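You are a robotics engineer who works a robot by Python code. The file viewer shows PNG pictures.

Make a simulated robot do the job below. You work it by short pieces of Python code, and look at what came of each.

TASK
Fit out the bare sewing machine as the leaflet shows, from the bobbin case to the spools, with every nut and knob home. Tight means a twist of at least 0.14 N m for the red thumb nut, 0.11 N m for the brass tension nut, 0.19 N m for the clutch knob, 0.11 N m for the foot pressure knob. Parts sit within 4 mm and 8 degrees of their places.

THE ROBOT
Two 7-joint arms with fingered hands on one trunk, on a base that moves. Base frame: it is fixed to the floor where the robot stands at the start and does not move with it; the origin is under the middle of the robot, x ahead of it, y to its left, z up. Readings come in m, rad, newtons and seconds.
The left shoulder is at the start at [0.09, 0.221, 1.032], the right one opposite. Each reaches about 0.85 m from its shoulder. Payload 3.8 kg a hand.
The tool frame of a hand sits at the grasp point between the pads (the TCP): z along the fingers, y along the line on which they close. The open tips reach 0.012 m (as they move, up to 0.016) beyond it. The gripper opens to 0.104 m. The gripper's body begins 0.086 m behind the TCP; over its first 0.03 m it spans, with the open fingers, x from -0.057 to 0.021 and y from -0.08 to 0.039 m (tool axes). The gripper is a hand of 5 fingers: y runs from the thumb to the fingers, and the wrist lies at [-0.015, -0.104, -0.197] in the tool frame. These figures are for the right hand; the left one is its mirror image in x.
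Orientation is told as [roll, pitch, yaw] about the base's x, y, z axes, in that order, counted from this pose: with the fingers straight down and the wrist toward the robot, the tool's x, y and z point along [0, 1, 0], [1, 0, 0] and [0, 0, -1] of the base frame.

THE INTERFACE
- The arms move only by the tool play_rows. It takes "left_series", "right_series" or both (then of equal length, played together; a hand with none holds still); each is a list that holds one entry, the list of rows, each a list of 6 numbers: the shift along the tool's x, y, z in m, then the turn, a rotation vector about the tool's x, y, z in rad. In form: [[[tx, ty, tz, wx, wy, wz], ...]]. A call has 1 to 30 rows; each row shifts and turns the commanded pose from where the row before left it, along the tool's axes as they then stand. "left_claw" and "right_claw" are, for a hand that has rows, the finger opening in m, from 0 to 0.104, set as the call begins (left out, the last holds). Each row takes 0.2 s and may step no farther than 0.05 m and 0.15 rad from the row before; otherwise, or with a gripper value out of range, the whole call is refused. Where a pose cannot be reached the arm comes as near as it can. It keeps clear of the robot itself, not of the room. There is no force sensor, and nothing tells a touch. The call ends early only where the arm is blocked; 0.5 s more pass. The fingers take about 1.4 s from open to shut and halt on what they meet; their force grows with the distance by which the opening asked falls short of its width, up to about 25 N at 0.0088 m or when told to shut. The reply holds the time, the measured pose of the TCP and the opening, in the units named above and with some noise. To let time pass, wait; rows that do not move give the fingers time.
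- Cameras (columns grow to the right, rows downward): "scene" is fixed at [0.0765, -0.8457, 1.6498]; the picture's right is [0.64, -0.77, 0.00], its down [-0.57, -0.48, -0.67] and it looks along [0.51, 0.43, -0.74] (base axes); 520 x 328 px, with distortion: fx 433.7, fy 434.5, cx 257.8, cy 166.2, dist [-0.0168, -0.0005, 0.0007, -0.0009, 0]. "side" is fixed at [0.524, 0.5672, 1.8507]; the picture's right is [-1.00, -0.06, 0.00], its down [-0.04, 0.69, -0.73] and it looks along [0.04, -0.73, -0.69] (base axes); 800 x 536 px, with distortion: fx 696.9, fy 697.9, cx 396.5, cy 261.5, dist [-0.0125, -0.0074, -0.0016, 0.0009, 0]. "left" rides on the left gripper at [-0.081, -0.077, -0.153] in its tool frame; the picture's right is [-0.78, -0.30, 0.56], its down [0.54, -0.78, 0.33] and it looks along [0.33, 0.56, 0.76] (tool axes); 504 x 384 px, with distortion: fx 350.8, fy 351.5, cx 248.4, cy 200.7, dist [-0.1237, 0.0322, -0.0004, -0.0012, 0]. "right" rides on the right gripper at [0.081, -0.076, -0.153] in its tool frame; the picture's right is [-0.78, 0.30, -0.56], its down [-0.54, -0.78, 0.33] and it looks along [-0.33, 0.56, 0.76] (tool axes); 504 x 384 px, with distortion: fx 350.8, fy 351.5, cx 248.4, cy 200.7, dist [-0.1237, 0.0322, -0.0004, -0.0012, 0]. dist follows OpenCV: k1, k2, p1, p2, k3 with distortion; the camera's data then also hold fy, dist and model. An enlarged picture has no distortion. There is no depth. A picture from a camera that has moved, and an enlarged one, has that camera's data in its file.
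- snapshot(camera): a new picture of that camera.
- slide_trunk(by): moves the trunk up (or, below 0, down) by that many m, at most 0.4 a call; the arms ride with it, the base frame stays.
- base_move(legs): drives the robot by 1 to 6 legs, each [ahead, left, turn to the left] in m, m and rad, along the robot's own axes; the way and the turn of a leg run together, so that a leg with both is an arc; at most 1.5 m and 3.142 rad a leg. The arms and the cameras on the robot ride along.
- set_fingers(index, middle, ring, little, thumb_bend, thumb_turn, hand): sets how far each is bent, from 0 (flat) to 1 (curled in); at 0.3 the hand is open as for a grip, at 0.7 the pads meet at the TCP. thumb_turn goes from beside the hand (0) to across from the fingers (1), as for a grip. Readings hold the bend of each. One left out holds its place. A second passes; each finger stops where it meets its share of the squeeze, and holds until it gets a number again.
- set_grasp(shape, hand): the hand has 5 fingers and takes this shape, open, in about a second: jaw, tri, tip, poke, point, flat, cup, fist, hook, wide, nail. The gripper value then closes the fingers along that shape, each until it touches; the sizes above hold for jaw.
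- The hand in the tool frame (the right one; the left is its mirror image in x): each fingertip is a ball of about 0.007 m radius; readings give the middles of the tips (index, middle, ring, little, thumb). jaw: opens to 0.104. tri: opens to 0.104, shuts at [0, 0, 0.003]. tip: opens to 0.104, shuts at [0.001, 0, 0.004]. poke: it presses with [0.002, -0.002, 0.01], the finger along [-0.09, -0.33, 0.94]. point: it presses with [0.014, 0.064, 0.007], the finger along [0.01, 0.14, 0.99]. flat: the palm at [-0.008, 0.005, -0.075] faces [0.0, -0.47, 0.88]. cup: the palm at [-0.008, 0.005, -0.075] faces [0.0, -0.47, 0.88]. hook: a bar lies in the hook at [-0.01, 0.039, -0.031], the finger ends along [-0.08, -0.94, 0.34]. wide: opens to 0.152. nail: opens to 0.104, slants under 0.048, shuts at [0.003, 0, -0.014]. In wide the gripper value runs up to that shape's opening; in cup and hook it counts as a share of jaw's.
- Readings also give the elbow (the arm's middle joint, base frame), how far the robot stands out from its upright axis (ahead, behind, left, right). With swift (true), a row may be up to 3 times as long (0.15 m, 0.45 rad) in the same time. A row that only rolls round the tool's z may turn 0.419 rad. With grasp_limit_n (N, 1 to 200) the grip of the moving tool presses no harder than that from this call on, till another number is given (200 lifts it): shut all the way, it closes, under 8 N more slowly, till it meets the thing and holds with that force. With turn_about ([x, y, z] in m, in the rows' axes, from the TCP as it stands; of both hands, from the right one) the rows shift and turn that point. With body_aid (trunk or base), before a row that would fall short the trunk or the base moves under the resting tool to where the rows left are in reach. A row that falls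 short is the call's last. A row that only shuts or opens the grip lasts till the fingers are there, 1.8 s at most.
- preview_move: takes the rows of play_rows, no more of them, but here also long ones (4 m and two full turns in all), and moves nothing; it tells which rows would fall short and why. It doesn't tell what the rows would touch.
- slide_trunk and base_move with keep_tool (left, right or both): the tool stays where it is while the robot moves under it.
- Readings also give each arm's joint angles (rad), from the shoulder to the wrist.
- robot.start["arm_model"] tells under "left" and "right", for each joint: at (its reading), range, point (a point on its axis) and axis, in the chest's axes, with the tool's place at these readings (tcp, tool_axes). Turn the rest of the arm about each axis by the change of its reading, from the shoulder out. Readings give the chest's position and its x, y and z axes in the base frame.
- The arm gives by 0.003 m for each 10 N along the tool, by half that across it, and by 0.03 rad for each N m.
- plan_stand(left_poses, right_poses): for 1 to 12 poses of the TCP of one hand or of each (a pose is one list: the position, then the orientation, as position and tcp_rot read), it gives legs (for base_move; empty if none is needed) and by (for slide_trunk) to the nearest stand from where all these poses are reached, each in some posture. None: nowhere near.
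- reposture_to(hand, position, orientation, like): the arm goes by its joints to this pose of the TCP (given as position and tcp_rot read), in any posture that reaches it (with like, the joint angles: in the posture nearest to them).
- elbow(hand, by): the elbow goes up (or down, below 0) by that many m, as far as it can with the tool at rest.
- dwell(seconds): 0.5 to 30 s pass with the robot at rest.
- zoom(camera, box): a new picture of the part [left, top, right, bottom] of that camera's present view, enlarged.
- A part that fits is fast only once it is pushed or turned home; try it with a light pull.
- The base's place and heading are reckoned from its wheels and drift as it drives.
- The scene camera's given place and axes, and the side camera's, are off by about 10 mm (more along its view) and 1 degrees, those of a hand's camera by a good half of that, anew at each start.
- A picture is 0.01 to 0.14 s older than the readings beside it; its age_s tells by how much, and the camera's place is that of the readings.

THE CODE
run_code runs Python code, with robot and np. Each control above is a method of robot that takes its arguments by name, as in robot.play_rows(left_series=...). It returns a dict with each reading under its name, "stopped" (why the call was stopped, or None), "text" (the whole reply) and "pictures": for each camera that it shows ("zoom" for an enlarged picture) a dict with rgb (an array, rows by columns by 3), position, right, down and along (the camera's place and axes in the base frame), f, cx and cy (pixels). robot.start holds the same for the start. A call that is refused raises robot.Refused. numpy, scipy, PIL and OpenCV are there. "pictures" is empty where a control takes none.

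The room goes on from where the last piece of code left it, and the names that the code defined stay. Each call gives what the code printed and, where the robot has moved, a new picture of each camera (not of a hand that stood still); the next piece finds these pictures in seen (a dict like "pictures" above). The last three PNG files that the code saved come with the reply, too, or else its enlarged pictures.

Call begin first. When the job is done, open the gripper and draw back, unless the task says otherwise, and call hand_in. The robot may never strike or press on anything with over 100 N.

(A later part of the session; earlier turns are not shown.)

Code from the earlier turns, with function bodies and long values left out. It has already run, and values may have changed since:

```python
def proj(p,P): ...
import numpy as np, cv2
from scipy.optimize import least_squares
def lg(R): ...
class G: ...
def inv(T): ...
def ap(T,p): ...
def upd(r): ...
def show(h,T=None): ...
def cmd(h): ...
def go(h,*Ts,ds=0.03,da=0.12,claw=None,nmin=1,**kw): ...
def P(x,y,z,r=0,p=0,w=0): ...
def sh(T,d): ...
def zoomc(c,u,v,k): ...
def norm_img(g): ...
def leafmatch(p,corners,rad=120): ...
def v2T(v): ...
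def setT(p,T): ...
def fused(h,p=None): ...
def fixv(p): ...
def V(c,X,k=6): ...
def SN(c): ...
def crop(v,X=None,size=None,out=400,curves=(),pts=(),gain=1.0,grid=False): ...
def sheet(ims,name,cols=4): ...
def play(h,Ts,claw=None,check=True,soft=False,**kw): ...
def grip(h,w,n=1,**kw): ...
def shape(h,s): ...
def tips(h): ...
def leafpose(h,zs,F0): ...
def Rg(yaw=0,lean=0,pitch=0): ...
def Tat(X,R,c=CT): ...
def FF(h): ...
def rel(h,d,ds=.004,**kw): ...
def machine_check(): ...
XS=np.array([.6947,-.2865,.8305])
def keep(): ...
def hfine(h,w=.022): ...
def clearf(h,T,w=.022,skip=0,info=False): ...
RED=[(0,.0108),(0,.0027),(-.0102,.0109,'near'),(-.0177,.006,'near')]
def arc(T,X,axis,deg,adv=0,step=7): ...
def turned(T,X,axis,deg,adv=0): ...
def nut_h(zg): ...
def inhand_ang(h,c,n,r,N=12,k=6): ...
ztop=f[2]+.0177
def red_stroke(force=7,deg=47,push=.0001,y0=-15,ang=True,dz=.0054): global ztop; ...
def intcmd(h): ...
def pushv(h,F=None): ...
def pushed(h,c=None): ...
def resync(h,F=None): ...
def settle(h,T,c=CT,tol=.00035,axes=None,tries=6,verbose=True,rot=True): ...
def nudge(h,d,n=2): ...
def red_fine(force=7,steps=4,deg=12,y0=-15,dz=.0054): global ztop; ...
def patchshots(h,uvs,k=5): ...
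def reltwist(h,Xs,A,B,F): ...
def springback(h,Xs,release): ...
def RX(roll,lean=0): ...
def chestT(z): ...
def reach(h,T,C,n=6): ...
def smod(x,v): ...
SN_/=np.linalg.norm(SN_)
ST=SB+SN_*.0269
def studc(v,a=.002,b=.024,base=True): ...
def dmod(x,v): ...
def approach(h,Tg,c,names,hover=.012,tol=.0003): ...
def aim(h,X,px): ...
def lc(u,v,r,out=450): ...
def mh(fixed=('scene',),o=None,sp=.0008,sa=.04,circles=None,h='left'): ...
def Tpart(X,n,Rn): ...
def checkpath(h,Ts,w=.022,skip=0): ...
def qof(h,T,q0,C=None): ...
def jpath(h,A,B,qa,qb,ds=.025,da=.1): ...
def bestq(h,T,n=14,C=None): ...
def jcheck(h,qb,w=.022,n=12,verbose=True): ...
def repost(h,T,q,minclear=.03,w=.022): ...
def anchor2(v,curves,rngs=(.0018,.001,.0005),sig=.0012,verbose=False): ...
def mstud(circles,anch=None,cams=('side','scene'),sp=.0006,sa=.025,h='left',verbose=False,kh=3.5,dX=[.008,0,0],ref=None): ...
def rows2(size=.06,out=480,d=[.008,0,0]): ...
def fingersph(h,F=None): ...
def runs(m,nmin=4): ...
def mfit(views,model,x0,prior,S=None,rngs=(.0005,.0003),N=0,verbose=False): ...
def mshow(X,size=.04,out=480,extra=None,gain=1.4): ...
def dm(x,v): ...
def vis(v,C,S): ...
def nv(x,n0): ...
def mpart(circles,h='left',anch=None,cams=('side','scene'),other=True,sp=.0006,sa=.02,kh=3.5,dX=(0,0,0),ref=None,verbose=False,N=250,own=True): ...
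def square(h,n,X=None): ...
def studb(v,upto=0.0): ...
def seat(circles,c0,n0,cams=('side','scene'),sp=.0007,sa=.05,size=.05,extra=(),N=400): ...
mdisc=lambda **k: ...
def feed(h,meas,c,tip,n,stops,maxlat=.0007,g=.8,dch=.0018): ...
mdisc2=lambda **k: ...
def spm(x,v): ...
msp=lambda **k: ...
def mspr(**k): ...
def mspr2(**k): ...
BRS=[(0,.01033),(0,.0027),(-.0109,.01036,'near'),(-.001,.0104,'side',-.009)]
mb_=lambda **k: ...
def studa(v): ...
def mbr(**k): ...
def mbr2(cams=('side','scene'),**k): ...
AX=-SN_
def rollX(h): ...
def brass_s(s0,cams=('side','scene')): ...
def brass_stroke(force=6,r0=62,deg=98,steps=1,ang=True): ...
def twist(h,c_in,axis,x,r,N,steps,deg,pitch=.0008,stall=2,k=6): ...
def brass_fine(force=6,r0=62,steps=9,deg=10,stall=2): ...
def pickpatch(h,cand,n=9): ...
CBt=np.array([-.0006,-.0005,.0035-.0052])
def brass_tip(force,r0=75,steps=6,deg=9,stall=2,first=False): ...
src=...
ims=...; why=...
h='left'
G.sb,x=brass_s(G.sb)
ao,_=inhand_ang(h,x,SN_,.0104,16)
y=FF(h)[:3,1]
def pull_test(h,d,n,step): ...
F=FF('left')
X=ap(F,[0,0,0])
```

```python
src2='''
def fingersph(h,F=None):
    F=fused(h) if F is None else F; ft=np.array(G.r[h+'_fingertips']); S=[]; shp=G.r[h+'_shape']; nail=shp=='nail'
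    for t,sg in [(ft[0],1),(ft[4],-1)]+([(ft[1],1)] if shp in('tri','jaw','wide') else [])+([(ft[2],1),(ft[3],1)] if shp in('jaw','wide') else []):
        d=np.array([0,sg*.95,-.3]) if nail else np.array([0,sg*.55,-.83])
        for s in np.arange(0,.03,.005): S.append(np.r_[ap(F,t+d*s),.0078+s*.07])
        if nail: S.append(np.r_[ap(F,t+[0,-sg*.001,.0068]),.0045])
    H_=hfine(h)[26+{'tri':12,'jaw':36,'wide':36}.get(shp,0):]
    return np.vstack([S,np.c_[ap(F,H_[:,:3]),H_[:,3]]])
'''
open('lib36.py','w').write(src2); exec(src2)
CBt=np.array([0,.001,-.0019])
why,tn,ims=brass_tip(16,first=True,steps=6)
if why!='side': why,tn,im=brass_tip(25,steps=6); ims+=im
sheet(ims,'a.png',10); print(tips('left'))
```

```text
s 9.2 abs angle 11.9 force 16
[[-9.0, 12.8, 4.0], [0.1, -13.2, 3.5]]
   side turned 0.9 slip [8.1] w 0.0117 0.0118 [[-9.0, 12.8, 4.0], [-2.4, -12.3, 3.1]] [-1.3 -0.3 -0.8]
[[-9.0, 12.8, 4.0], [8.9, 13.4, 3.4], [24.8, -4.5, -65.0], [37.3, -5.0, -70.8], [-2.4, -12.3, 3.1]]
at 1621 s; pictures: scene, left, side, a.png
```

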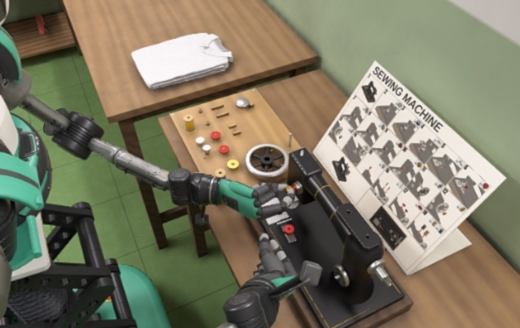

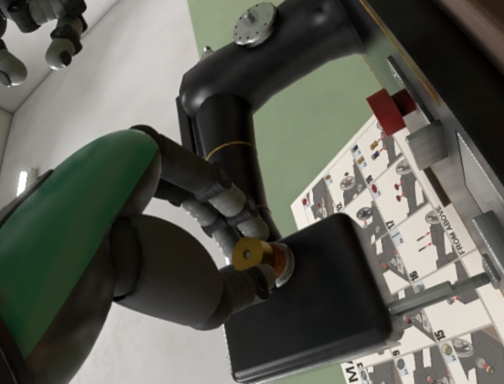

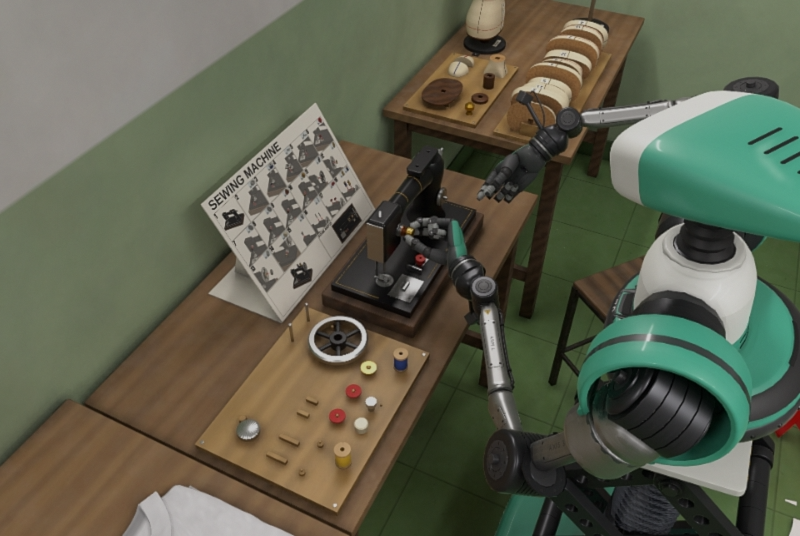

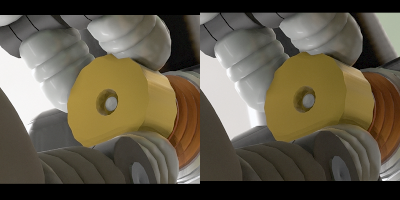

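```python
src='''
def twist2(h,c_in,axis,x,r,N,steps,deg,k=6,smin=.02,pmax=.0045,ang=True):
    per=360/N; a,v=inhand_ang(h,x,-axis,r,N,k); A=a[0]; ims=[crop(v,x,r*4,200,gain=1.5)]; tot=0; why='end'
    for i in range(steps):
        play(h,arc(cmd(h),ap(cmd(h),c_in),axis,deg,0,5),check=False)
        a,v=inhand_ang(h,x,-axis,r,N,k); sl=(a[0]-A+per/2-deg/2)%per-per/2+deg/2; A=a[0]; ims.append(crop(v,x,r*4,200,gain=1.5)); tot+=deg-sl
        t=np.array(G.r[h+'_fingertips']); pv=pushv(h)
        print(f'   slip {sl:.1f} turned {tot:.1f}',np.round(t[[0,1,4]]*1000,1).tolist(),'push',np.round(pv*1000,1))
        if t[0,1]-t[4,1]<smin or np.linalg.norm(pv)>pmax: why='side'; break
    return why,tot,ims
'''
open('lib37.py','w').write(src); exec(src)
why,tn,ims=twist2('left',CBt,AX,G.xb,.0104,16,6,8); sheet(ims,'a.png',10)
```

```text
slip 3.3 turned 4.7 [[-7.7, 13.6, 3.9], [8.9, 13.4, 3.4], [-2.4, -12.3, 3.1]] push [-1.2  0.  -0.5]
   slip 0.8 turned 11.9 [[-7.7, 13.6, 3.9], [8.6, 14.1, 5.2], [-1.7, -13.5, 3.5]] push [-1.  -0.3 -0.2]
   slip -1.1 turned 21.0 [[-7.7, 13.6, 3.9], [8.6, 14.1, 5.2], [-1.7, -13.5, 3.5]] push [-0.8 -0.6  0.9]
   slip 0.2 turned 28.8 [[-7.7, 13.6, 3.9], [8.6, 14.1, 5.2], [-0.8, -13.8, 2.6]] push [-0.6 -0.2  1.1]
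   slip 3.3 turned 33.5 [[-9.0, 10.9, 4.5], [8.6, 14.1, 5.2], [0.4, -13.4, 3.1]] push [-0.1 -0.8  1.9]
   slip 8.6 turned 32.9 [[-10.6, 12.4, 3.5], [9.0, 14.1, 3.2], [6.8, -12.2, 1.4]] push [-0.1 -1.   0.1]
at 1626 s; pictures: scene, left, side, a.png
```

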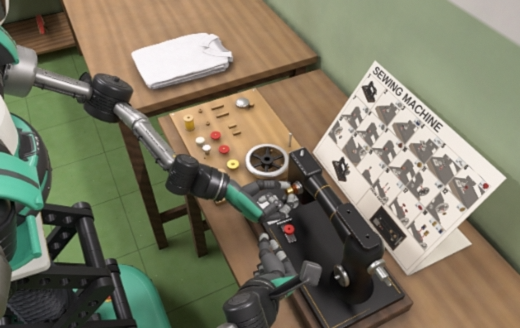

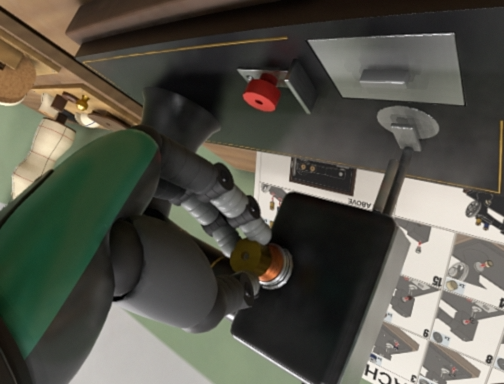

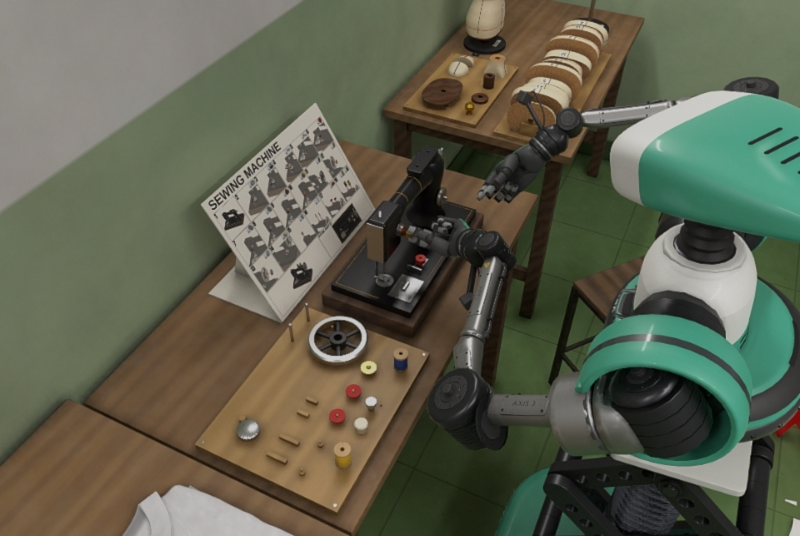

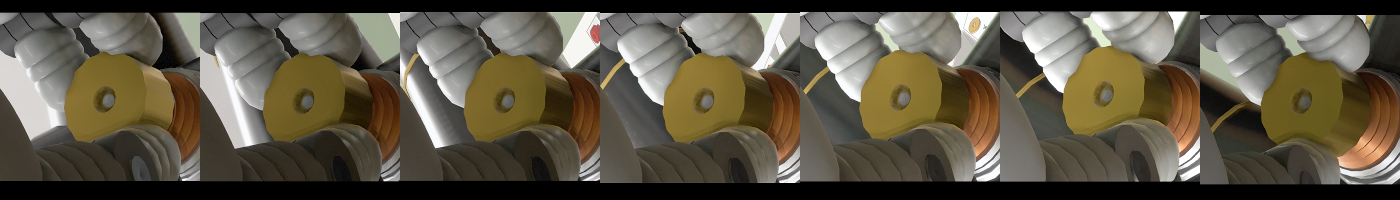

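```python
h='left'; grip(h,.028); play(h,arc(cmd(h),ap(cmd(h),CBt),AX,90-rollX(h),0,8))
G.sb,x=brass_s(G.sb); Cp=CBt+[0,0,-.0025]; settle(h,Tat(x-[0,.0005,.0005],RX(90),Cp),c=Cp,tol=.0004,tries=5)
ao,_=inhand_ang(h,x,SN_,.0104,16); y=FF(h)[:3,1]; print('s',G.sb*1000,'abs angle',(np.degrees(np.arctan2(-y[1],y[2]))-ao[0])%22.5)
grip(h,0.0,grasp_limit_n=16); upd(robot.dwell(seconds=.6))
def pull_test(h,d,n,step,x=None,tmax=.0045):
    F0=FF(h); t0=np.array(G.r[h+'_fingertips'])[[0,1,4]]; ims=[]
    for k in range(n):
        play(h,[sh(cmd(h),d*step)],check=False); F=FF(h); t=np.array(G.r[h+'_fingertips'])[[0,1,4]]
        mv=(F[:3,3]-F0[:3,3])@d; tm=(ap(F,t)-ap(F0,t0))@d
        print(f'cmd {step*(k+1)*1000:.1f} hand {mv*1000:.2f} lag {(step*(k+1)-mv)*1000:.2f} tips moved',np.round(tm*1000,1),'pushv',np.round(pushv(h,F)*1000,1),np.round(np.degrees(lg(F[:3,:3]@F0[:3,:3].T)),2),np.round(t*1000,1).tolist())
        if x is not None: ims.append(crop(V('side',x),x,.05,330,gain=1.4))
        if tm.mean()>tmax: break
    return ims
ims=[crop(V('side',x),x,.05,330,gain=1.4)]+pull_test(h,SN_,8,.0017,x)
grip(h,.028); print(pushv(h)*1000); resync(h); sheet(ims,'a.png',6)
```

```text
settled 5 [ 0.34  0.87 -0.21] [ 0.1   0.11 -0.09]
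s 9.311122918796064 abs angle 22.404531295942817
cmd 1.7 hand 0.64 lag 1.06 tips moved [-0.3  1.5  0.6] pushv [-1.1  0.   1.4] [0.08 0.04 0.06] [[-9.2, 12.6, 4.5], [9.8, 13.5, 3.6], [1.0, -12.8, 3.1]]
cmd 3.4 hand 0.74 lag 2.66 tips moved [-0.2  1.6  1.2] pushv [-2.7  0.1  1.2] [0.08 0.06 0.09] [[-9.2, 12.6, 4.5], [9.8, 13.5, 3.6], [1.3, -12.0, 2.7]]
cmd 5.1 hand 1.12 lag 3.98 tips moved [0.2 2.  1.6] pushv [-4.1 -0.4  1.4] [0.1  0.04 0.13] [[-9.2, 12.6, 4.5], [9.8, 13.5, 3.6], [1.3, -12.0, 2.7]]
cmd 6.8 hand 1.65 lag 5.15 tips moved [1.  2.5 2.1] pushv [-5.4 -1.2  1.7] [0.12 0.04 0.2 ] [[-9.0, 13.9, 4.2], [9.8, 13.5, 3.6], [1.3, -12.0, 2.7]]
cmd 8.5 hand 2.49 lag 6.01 tips moved [1.8 2.5 2.9] pushv [-6.2 -1.4  0.9] [0.07 0.01 0.18] [[-9.0, 13.9, 4.2], [9.4, 13.8, 4.4], [1.3, -12.0, 2.7]]
cmd 10.2 hand 3.16 lag 7.04 tips moved [2.5 3.2 3.6] pushv [-7.2 -1.2  1. ] [ 0.12 -0.02  0.31] [[-9.0, 13.9, 4.2], [9.4, 13.8, 4.4], [1.3, -12.0, 2.7]]
WARN off by (array([8.7, 2.4, 0.7]), array([0.12, 0.05, 0.31]))
cmd 11.9 hand 3.70 lag 8.20 tips moved [2.8 3.7 4.2] pushv [-8.4 -1.  -0.1] [ 0.09 -0.01  0.31] [[-9.7, 13.8, 4.4], [9.4, 13.8, 4.4], [1.3, -12.0, 2.7]]
WARN off by (array([ 9.9,  1.7, -0.3]), array([0.01, 0.1 , 0.48]))
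cmd 13.6 hand 4.99 lag 8.61 tips moved [4.1 5.  5.5] pushv [-9.  -0.8  0.5] [0.09 0.03 0.39] [[-9.7, 13.8, 4.4], [9.4, 13.8, 4.4], [1.3, -12.0, 2.7]]
[-0.855  -0.6264 -0.6353]
at 1640 s; pictures: scene, left, side, a.png
```

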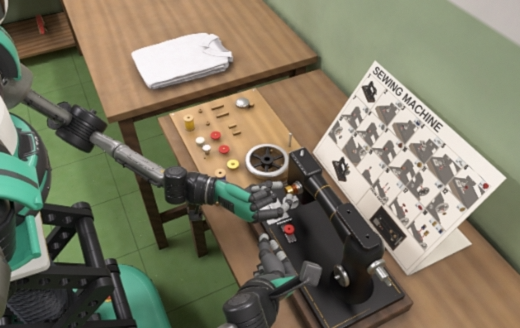

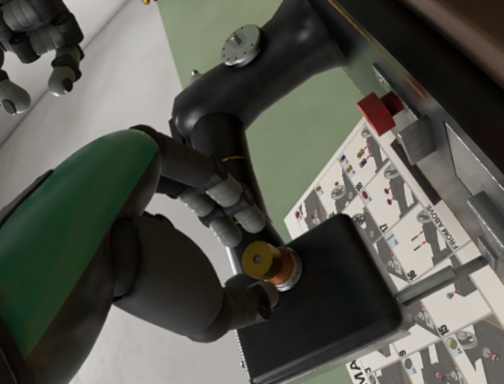

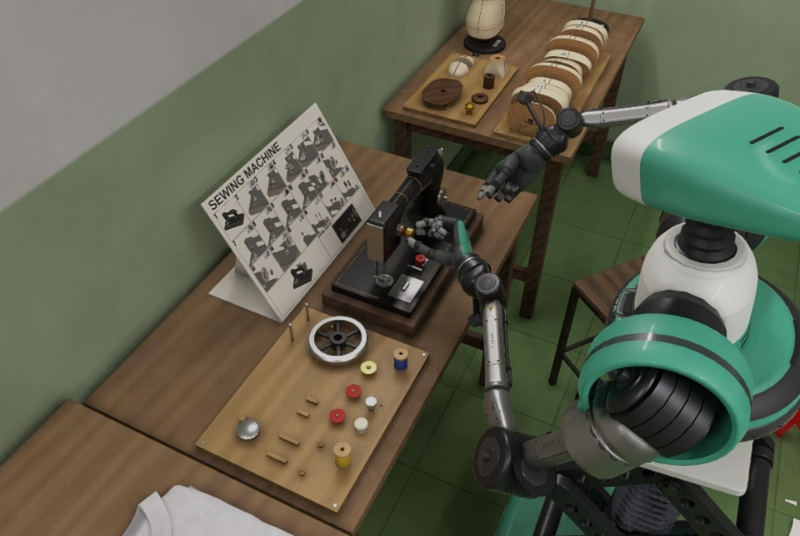

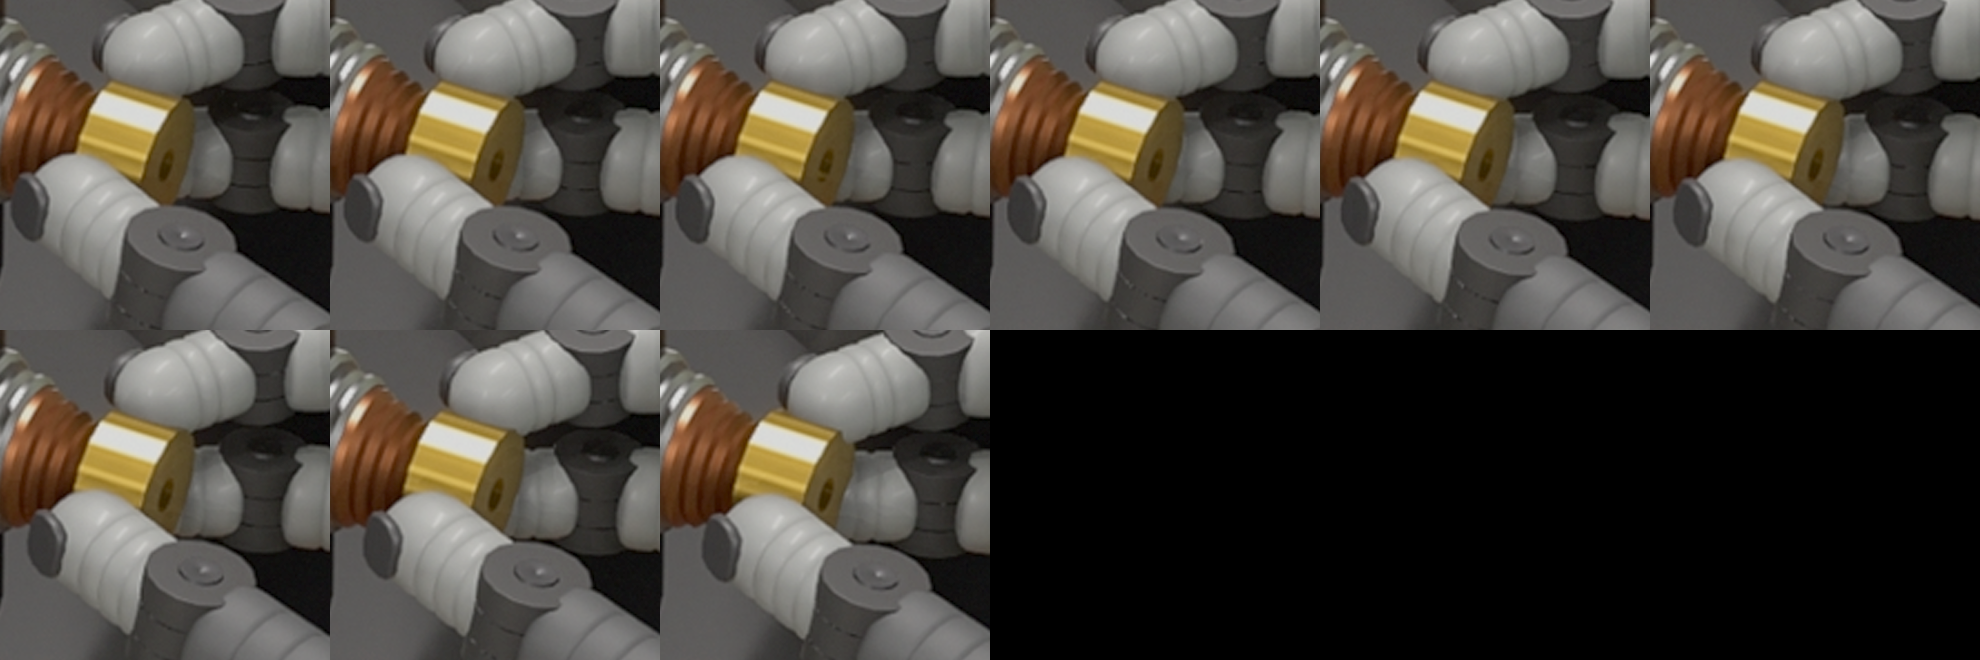

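```python
src='''
def leafshots(h,uvs=None,k=3):
    if uvs is None:
        v=SN(h); m=leafmatch(v,G.LC,60); q=m[1]*v['f']+[v['cx'],v['cy']]
        from scipy.cluster.vq import kmeans2
        uvs,_=kmeans2(q.astype(float),min(4,len(q)//6),minit='++',seed=0)
    return uvs,[zoomc(h,u,v,k) for u,v in uvs]
def leafF(h,uvs=None):
    F=FF(h); uvs,zs=leafshots(h,uvs); return uvs,leafpose(h,[fixv(z) for z in zs],F)
def spring2(h,w,uvs=None):
    uvs,A=leafF(h,uvs); _,A2=leafF(h,uvs)
    grip(h,w); upd(robot.dwell(seconds=.7)); _,B=leafF(h,uvs); _,B2=leafF(h,uvs)
    f=lambda a,b:np.round(np.r_[(b[:3,3]-a[:3,3])*1000,lg(b[:3,:3]@a[:3,:3].T)*1000],2)
    print('  noise',f(A,A2),f(B,B2)); print('  springback mm,mrad',f(A,B),f(A2,B2)); return uvs
'''
open('lib38.py','w').write(src); exec(src)
machine_check()
h='left'; T=Tat(x-[0,.0005,.0005],RX(85),CBt); go(h,T,ds=.004); settle(h,T,c=CBt,tol=.0004,tries=5)
grip(h,0.0,grasp_limit_n=16); upd(robot.dwell(seconds=.6))
uvs=spring2(h,.028); print(uvs)
```

```text
dial [(array([-0.05,  0.02], dtype=float32), 0.98), (array([0.03, 0.01], dtype=float32), 0.99)]
h2 [(array([-0.04,  0.04], dtype=float32), 0.98), (array([-0.05, -0.06], dtype=float32), 0.99)]
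pstud [(array([0.01, 0.1 ], dtype=float32), 0.99), (array([ 0.02, -0.01], dtype=float32), 1.0)]
settled 0 [-0.08 -0.16 -0.32] [ 0.02 -0.06  0.19]
Traceback (most recent call last):
  File "code176", line 20, in <module>
    uvs=spring2(h,.028); print(uvs)
TypeError: 'NoneType' object is not subscriptable
at 1643 s; pictures: scene, left, side, 3576_zoom.png, 3577_zoom.png, 3578_zoom.png
```

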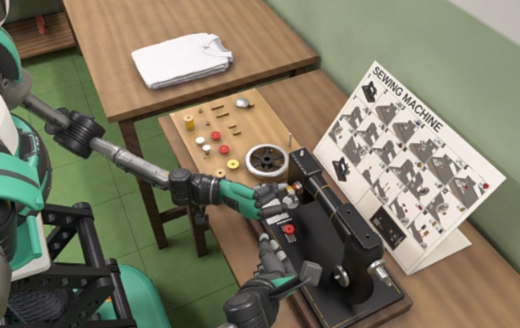

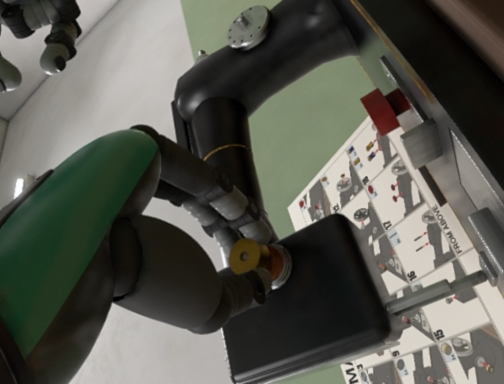

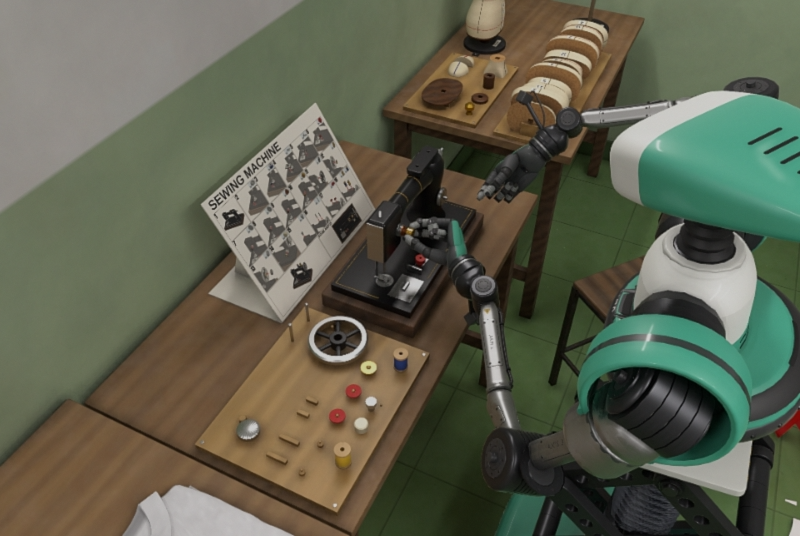

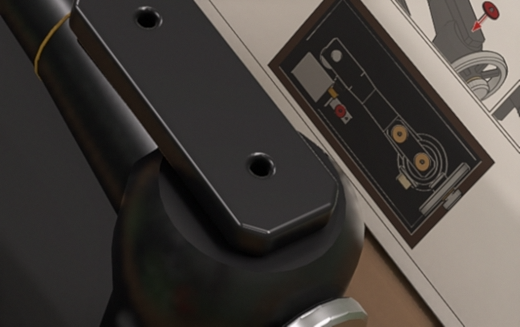

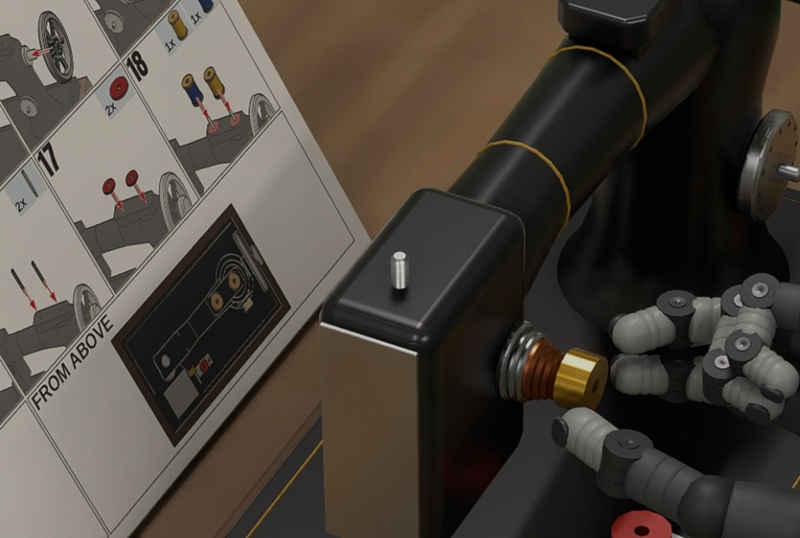

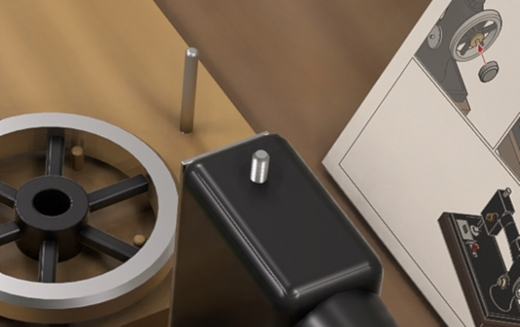

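```python
src='''
def raydepth(v,uv):
    D=np.c_[(uv-[v['cx'],v['cy']])/v['f'],np.ones(len(uv))]@v['T'][:3,:3].T; o=v['position']; t=np.full(len(uv),np.inf)
    for lo,hi in G.box:
        a=(np.array(lo)-o)/D; b=(np.array(hi)-o)/D; t0=np.minimum(a,b).max(1); t1=np.maximum(a,b).min(1)
        t=np.where((t0<t1)&(t0>0)&(t0<t),t0,t)
    L=v2T(G.Lp[:6]); tl=((L[:3,3]-o)@L[:3,2])/(D@L[:3,2]); Xl=ap(inv(L),o+D*tl[:,None])
    ok=(tl>0)&(abs(Xl[:,0])<abs(G.Lp[6])/2)&(abs(Xl[:,1])<abs(G.Lp[7])/2)&(tl<t); t=np.where(ok,tl,t)
    return o+D*np.where(np.isfinite(t),t,np.nan)[:,None]
def gridshots(h,k=2.6): return [zoomc(h,u,v,k) for u,v in ([(400,75),(400,190),(400,305),(240,75),(280,305)] if h=='left' else [(100,75),(100,190),(100,305),(260,75),(220,305)])]
def relpose(h,F,A,B):
    S=fingersph(h,F)+[0,0,0,.006]; obs=[]
    for a,b in zip(A,B):
        v=setT(a,F@G.MC[h]); ga,gb=[norm_img(cv2.cvtColor(p['rgb'],cv2.COLOR_RGB2GRAY)) for p in (a,b)]
        p=cv2.goodFeaturesToTrack(cv2.GaussianBlur(cv2.cvtColor(a['rgb'],cv2.COLOR_RGB2GRAY),(0,0),1),120,.04,12)
        if p is None: continue
        q,s,e=cv2.calcOpticalFlowPyrLK(ga,gb,p,None,winSize=(19,19),maxLevel=3); p=p[:,0].astype(float);q=q[:,0].astype(float)
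        X=raydepth(v,p); ok=(s[:,0]>0)&(e[:,0]<14)&np.isfinite(X[:,0]); ok[ok]&=vis(v,X[ok],S)
        if ok.sum(): obs.append((b,X[ok],q[ok]))
    res=lambda e:np.concatenate([(proj(setT(b,F@v2T(e)@G.MC[h]),X)-q).ravel() for b,X,q in obs])
    e=np.zeros(6)
    for fs in (2,.5,.15): s=least_squares(res,e,x_scale=1e-3,loss='cauchy',f_scale=fs); e=s.x
    r=res(e); J=s.jac; sd=np.sqrt(np.diag(np.linalg.inv(J.T@J)))*.15
    return np.round(e*1000,2),np.round(sd*1000,2),int((abs(r)<.25).sum()),len(r)
def spring2(h,w):
    F=FF(h); A=gridshots(h); grip(h,w); upd(robot.dwell(seconds=.7)); B=gridshots(h); r=relpose(h,F,A,B)
    print('  springback (tool) mm,mrad',*r); return r[0]
'''
open('lib38.py','w').write(src); exec(src)
spring2(h,.028)
for k in range(2):
    grip(h,0.0,grasp_limit_n=16); upd(robot.dwell(seconds=.6))
    why,tn,ims=twist2('left',CBt,AX,G.xb,.0104,16,2+k,8)
    spring2(h,.028)
    play(h,arc(cmd(h),ap(cmd(h),CBt),AX,85-rollX(h),0,8)); settle(h,T,c=CBt,tol=.0004,tries=5)
```

```text
springback (tool) mm,mrad [ 0.92  0.1  -1.15 -0.32  1.16 -1.32] [0.01 0.01 0.01 0.03 0.03 0.04] 484 640
   slip 7.2 turned 0.8 [[-7.4, 14.0, 3.8], [7.9, 11.4, 4.0], [-1.5, -15.0, 2.7]] push [ 1.1  2.1 -0.6]
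   slip 7.3 turned 1.5 [[-8.4, 13.7, 4.4], [9.0, 11.1, 4.0], [-2.3, -14.0, 3.3]] push [ 0.7  1.5 -0.5]
  springback (tool) mm,mrad [-0.4   0.26  0.22 -0.72 -1.8   0.39] [0.01 0.01 0.01 0.04 0.03 0.04] 553 636
settled 5 [-0.52 -1.22 -1.27] [-0.11  0.13 -0.09]
   slip 8.2 turned -0.2 [[-9.0, 11.8, 4.1], [9.5, 13.1, 4.9], [-0.9, -14.2, 2.9]] push [ 0.3  0.4 -1.2]
   slip 9.3 turned -1.5 [[-8.1, 10.9, 3.4], [9.7, 12.0, 2.3], [-2.4, -13.7, 3.3]] push [-0.2 -0.2 -1.6]
   slip 5.4 turned 1.1 [[-8.4, 12.2, 3.6], [8.0, 12.3, 2.2], [-2.4, -13.7, 3.3]] push [-0.5  0.1 -1.9]
  springback (tool) mm,mrad [-1.58  0.57  0.11 -0.33 -2.56  3.12] [0.01 0.01 0.01 0.04 0.04 0.05] 400 548
settled 3 [-0.    0.11 -0.22] [ 0.09 -0.2   0.08]
at 1665 s; pictures: scene, left, side, 3662_zoom.png, 3663_zoom.png, 3664_zoom.png
```

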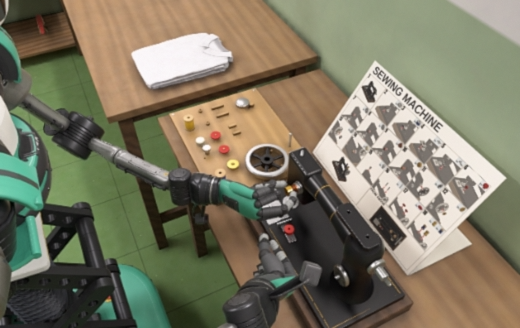

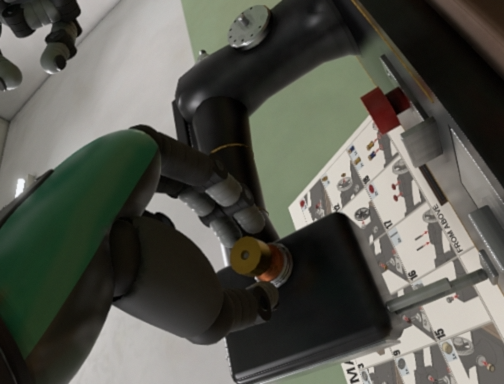

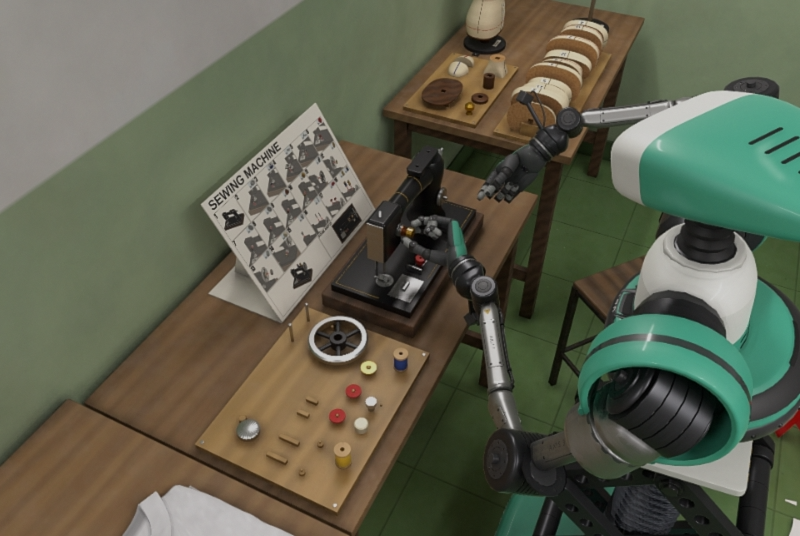

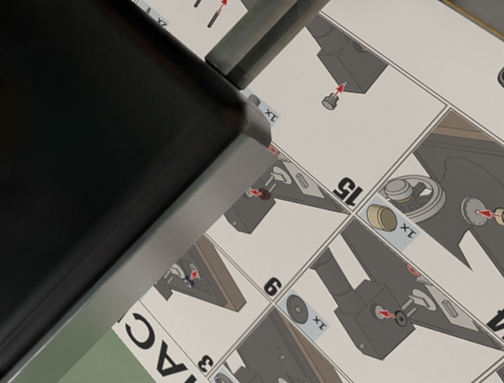

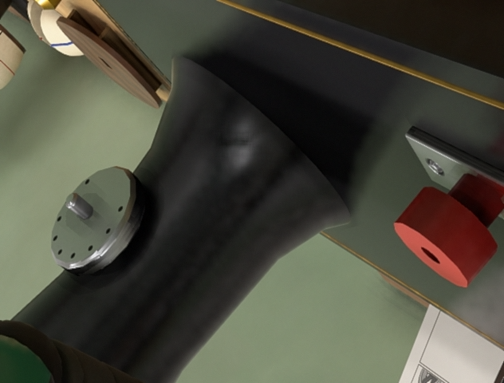

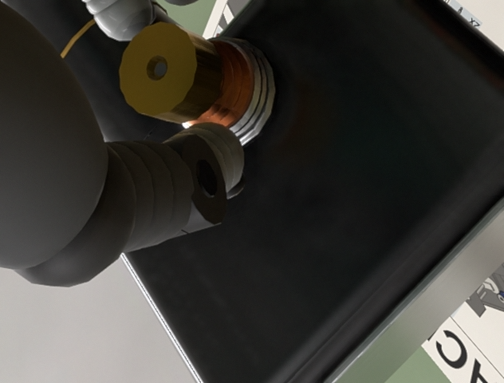

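```python
def brass_abs():
    G.sb,x=brass_s(G.sb); ao,_=inhand_ang('left',x,SN_,.0104,16); y=FF('left')[:3,1]
    ab=(np.degrees(np.arctan2(-y[1],y[2]))-ao[0])%22.5; print('s',round(G.sb*1000,2),'abs',round(ab,1)); return ab,x
def brass_cont(force,deg,r0=80,step=7):
    h='left'; ab,x=brass_abs()
    grip(h,0.0,grasp_limit_n=force); upd(robot.dwell(seconds=.5))
    play(h,arc(cmd(h),ap(cmd(h),CBt),AX,deg,0,step)); t=np.array(G.r[h+'_fingertips']); print(np.round(t[[0,1,4]]*1000,1).tolist(),np.round(pushv(h)*1000,1))
    im=crop(V(h,x,5),x,.05,400,gain=1.5)
    grip(h,.028); play(h,arc(cmd(h),ap(cmd(h),CBt),AX,r0-rollX(h),0,8))
    settle(h,Tat(x-[0,.0005,.0005],RX(r0),CBt),c=CBt,tol=.0004,tries=5,verbose=False); return im
ims=[brass_cont(16,21),brass_cont(16,28),brass_cont(16,35)]; brass_abs(); sheet(ims,'a.png',4)
```

```text
s 9.3 abs 21.9
[[-8.8, 12.8, 4.6], [9.9, 11.4, 2.9], [-3.3, -12.3, 2.1]] [ 0.3  0.  -1.3]
s 9.3 abs 0.2
[[-9.6, 11.5, 5.0], [9.4, 11.2, 4.1], [-2.4, -14.4, 2.3]] [ 0.9 -0.6 -0.5]
s 9.31 abs 2.0
[[-9.0, 13.0, 4.1], [9.5, 10.2, 1.9], [-3.9, -13.1, 3.0]] [-0.7  0.7 -0.9]
s 9.31 abs 2.6
at 1693 s; pictures: scene, left, side, a.png
```

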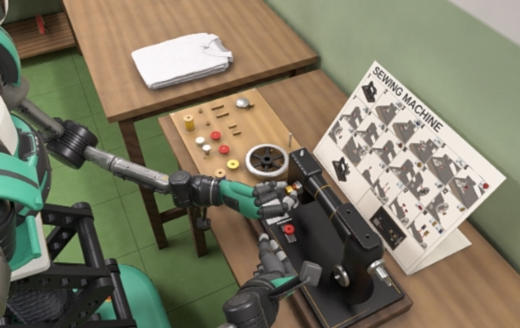

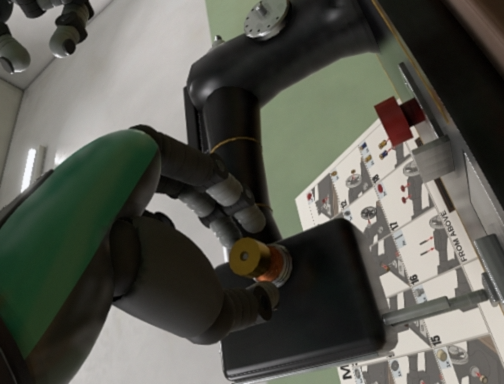

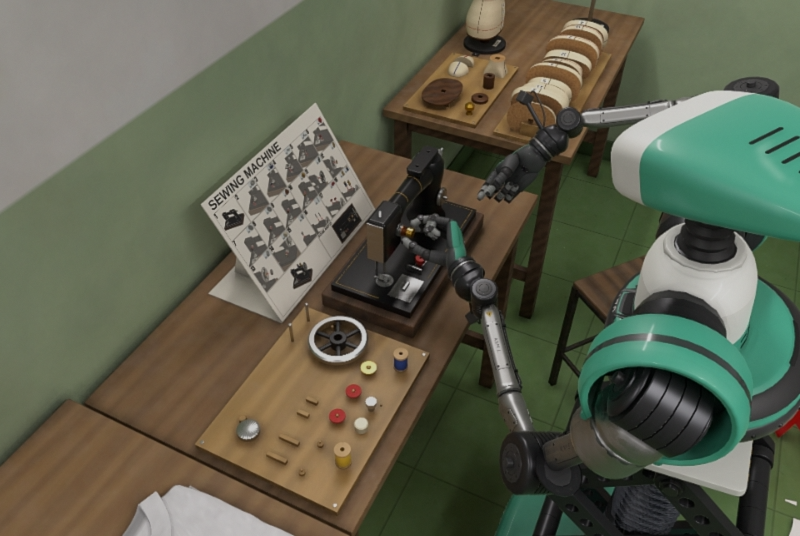

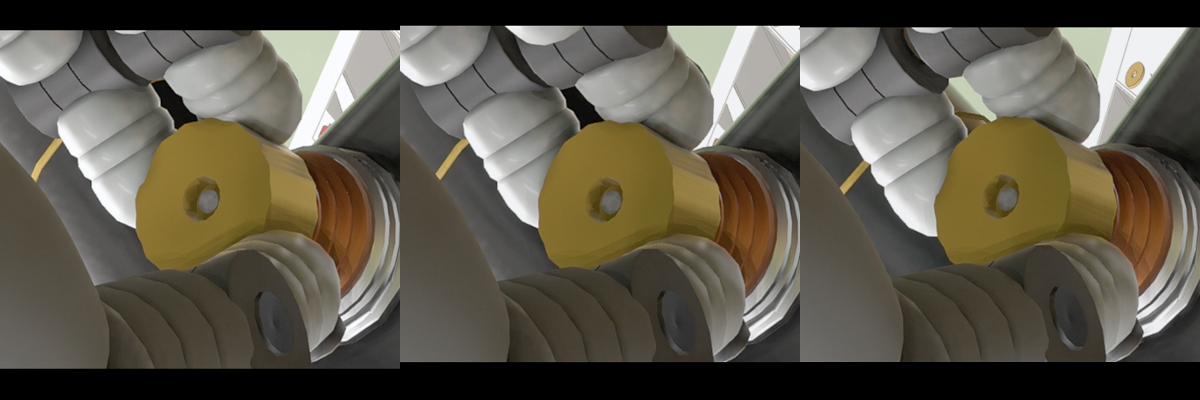

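```python
rel('left',SN_*.04,ds=.008)
c_,n_,ims=seat(BRS,ST+SN_*(.0109-G.sb),SN_,extra=(('right',6),('left',4)),size=.06); sheet(ims,'a.png',4)
G.box.append(((.6995,-.2655,.9185),(.712,-.244,.94))); keep()
bx=G.box; G.box=[b for b in bx if not (b[1][2]<.84 and b[0][2]==.81)]
CT3_=np.array([0,.001,.0034])
for lean in (0,5,10,15,20):
    print(lean,' '.join('%5.1f'%(clearf('right',Tat(np.r_[XS[:2],ztop-.0052],Rg(yaw,lean),CT3_),.028,.03)*1000) for yaw in range(20,-71,-10)))
print('  ',' '.join('%5d'%y for y in range(20,-71,-10)))
print(clearf('right',Tat(np.r_[XS[:2],ztop-.0052],Rg(-10,10),CT3_),.028,.03,True),clearf('right',Tat(np.r_[XS[:2],ztop-.0052],Rg(-45,10),CT3_),.028,.03,True))
G.box=bx; print(RED)
```

```text
seat [-0.03  0.18  0.01] n [-1.     0.005 -0.002] tilt 0.5
0 -10.5  -8.0  -8.2  -0.4  -1.3  -1.9  -2.1  -4.7  -7.2  -9.2
5  -6.9  -5.7  -5.2   0.9   1.7   2.6   4.2   3.9   1.4  -3.5
10  -7.2  -1.1  -0.5   2.1   3.3   5.2   8.0  11.5   9.7   4.8
15  -4.2   0.2   2.0   3.4   5.5   8.6  12.5  15.4  17.6  13.8
20  -2.1   2.1   3.2   5.2   8.3  10.7  14.0  18.9  20.3  20.3
      20    10     0   -10   -20   -30   -40   -50   -60   -70
(0.0021, [12, 31, -84]) (0.0097, [12, 31, -84])
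[(0, 0.0108), (0, 0.0027), (-0.0102, 0.0109, 'near'), (-0.0177, 0.006, 'near')]
at 1694 s; pictures: scene, left, side, a.png
```

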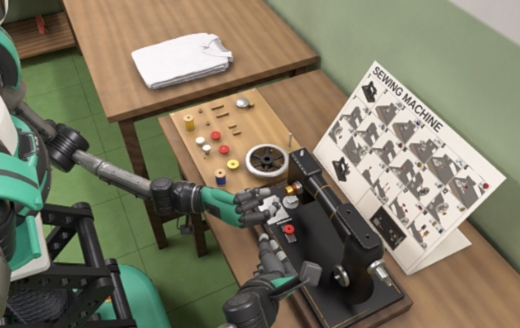

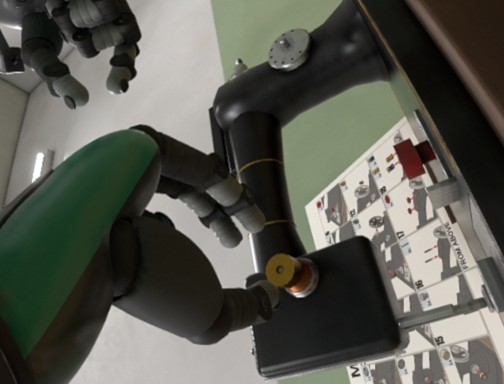

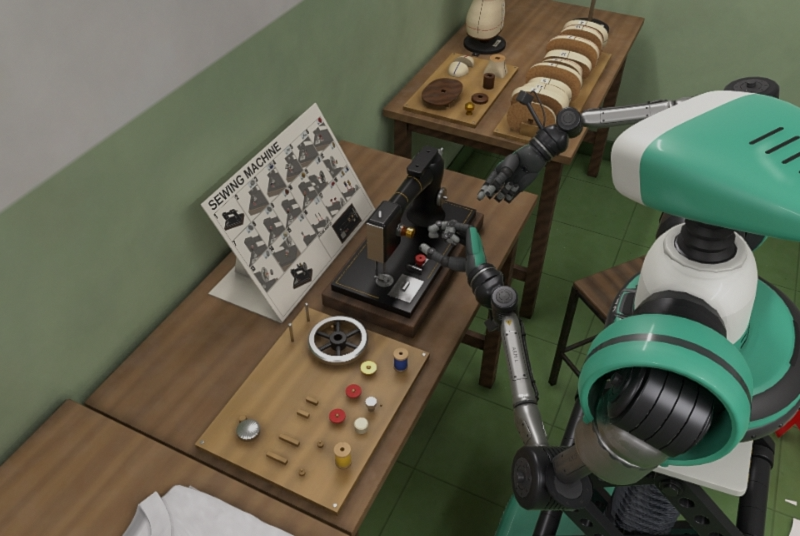

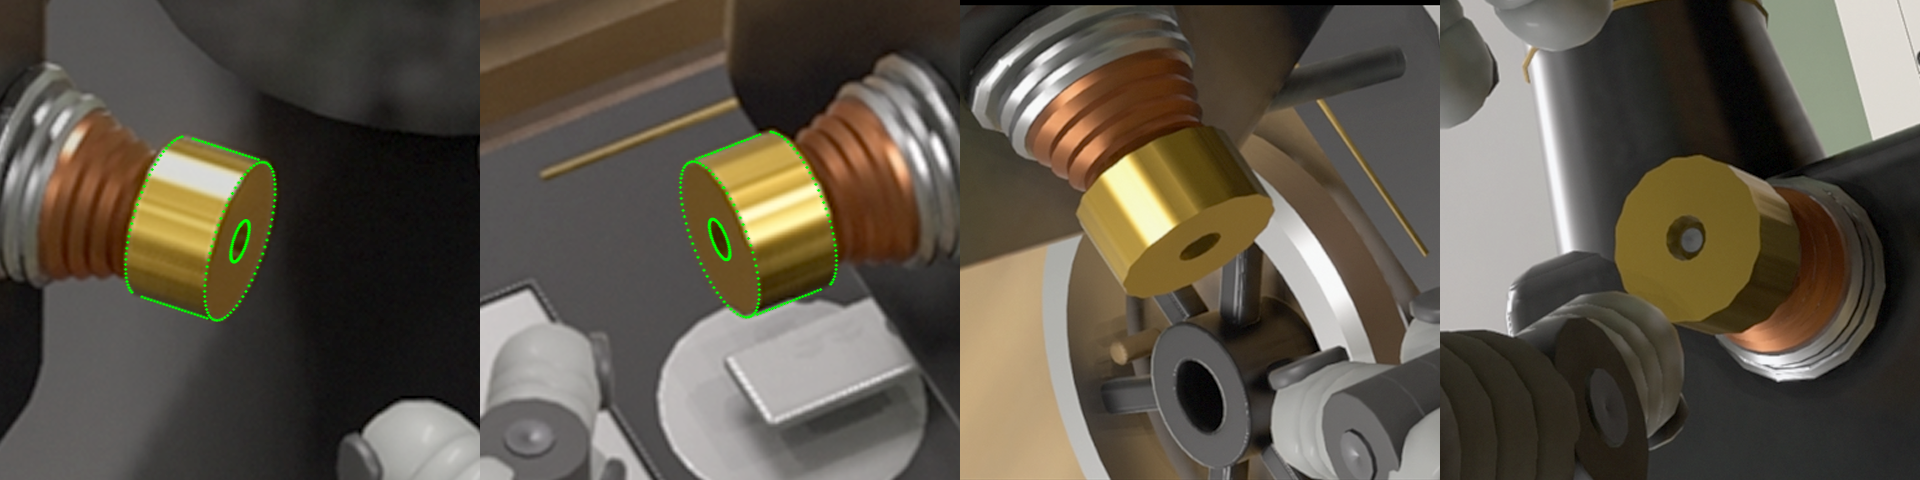

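```python
grip('left',.012)
Tl=P(.660,-.076,.89,26,-19,-80)
assert checkpath('left',[sh(cmd('left'),[-.01,.08,0]),Tl])
go('left',sh(cmd('left'),[-.01,.08,0]),Tl); print(show('left'))
shape('right','tri'); grip('right',.027); print(tips('right'))
Xr=np.r_[XS[:2],ztop-.0054]
Tr=Tat(Xr,Rg(-22,13,2),CT3_); print(Tr[:3,2])
bx=G.box; G.box=[b for b in bx if not (b[1][2]<.84 and b[0][2]==.81)]
print([clearf('right',Tat(Xr,Rg(y,13,p),CT3_),.028,.03) for y in (-22,-45) for p in (-2,0,2)])
G.box=bx
```

```text
marg 0.47 clear (0.0389, [0, 18, 4]) arm 0.128 hh 0.079 [ 1.02  0.79 -1.21  1.94  0.98 -0.53 -0.37]
left p=[ 0.6615 -0.076   0.8901] rpy=[ 26.1 -19.  -80. ] w=0.0106 q=[ 1.01  0.79 -1.21  1.94  0.97 -0.53 -0.36]
[[9.0, 19.8, 4.2], [-8.7, 20.0, 3.7], [-25.0, -7.0, -55.2], [-36.3, -9.3, -61.6], [0.0, -22.4, 2.9]]
[ 0.0527  0.2213 -0.9738]
[0.0067617903313568605, 0.005157760880094847, 0.004115054984307948, 0.014291629444785217, 0.012752122098587842, 0.011164176943705128]
at 1701 s; pictures: scene, right, left, side
```

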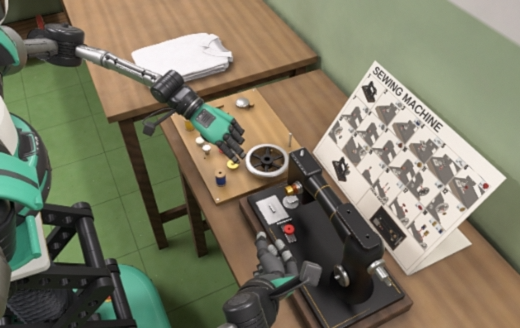

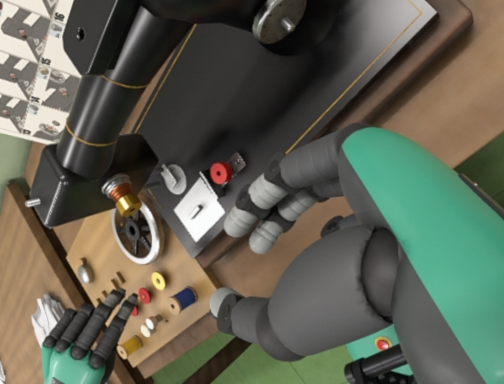

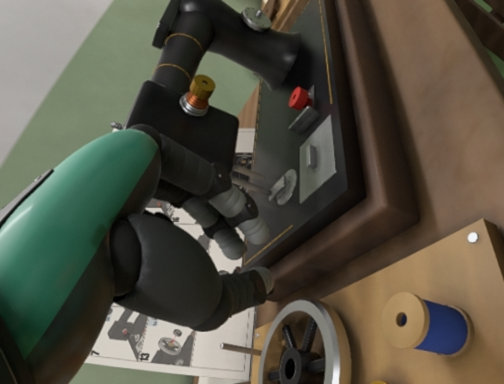

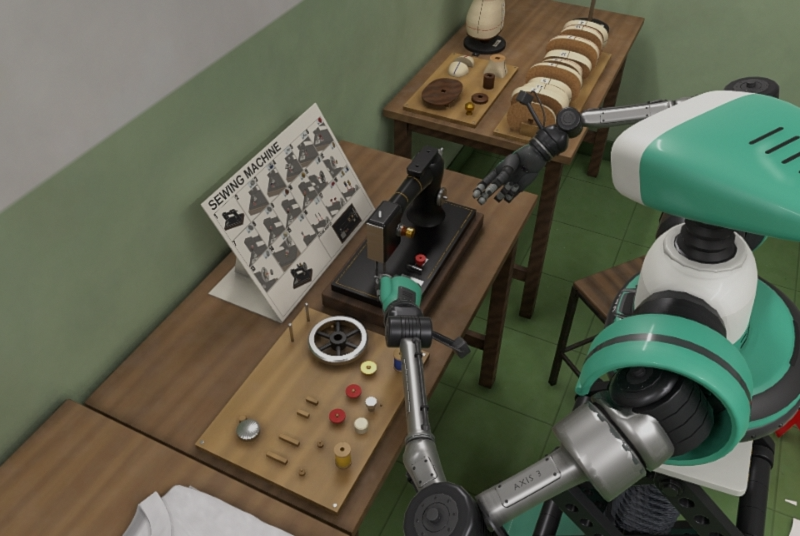

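```python
Tr=Tat(Xr,Rg(-23,13,-2),CT3_); Th_=sh(Tr,[0,0,.017]); Tb=sh(Th_,[-.04,-.02,.005])
bx=G.box; G.box=[b for b in bx if not (b[1][2]<.84 and b[0][2]==.81)]
ok=checkpath('right',[Tb,Th_,Tr],.028,.03); print(clearf('right',Th_,.028,.03,True)); G.box=bx
assert ok
go('right',sh(Tb,[0,0,.02]),Tb); go('right',sh(Th_,[-.006,0,0]),ds=.008)
settle('right',sh(Th_,[-.003,0,0]),c=CT3_,tol=.0006,tries=3)
Xk=ap(FF('right'),[.012,.031,-.084])
sheet([crop(V(c,X,k),X,.1,480,gain=1.6) for c,X,k in (('side',Xk,6),('left',Xk,3),('left',XS,3),('right',XS,2))],'a.png',4); print(show('right'))
```

```text
marg 0.38 clear (0.0023, [11, 33, -74]) arm 0.103 hh 0.086 [ 1.23  1.07 -1.47  1.95  0.56 -1.07  1.63]
(0.0023, [11, 33, -74])
settled 3 [0.68 1.17 0.57] [0.14 0.15 0.01]
right p=[ 0.692  -0.2857  0.8536] rpy=[ 13.   -1.8 -23. ] w=0.0263 q=[ 1.25  1.09 -1.45  1.98  0.6  -1.1   1.61]
at 1709 s; pictures: scene, right, side, a.png
```

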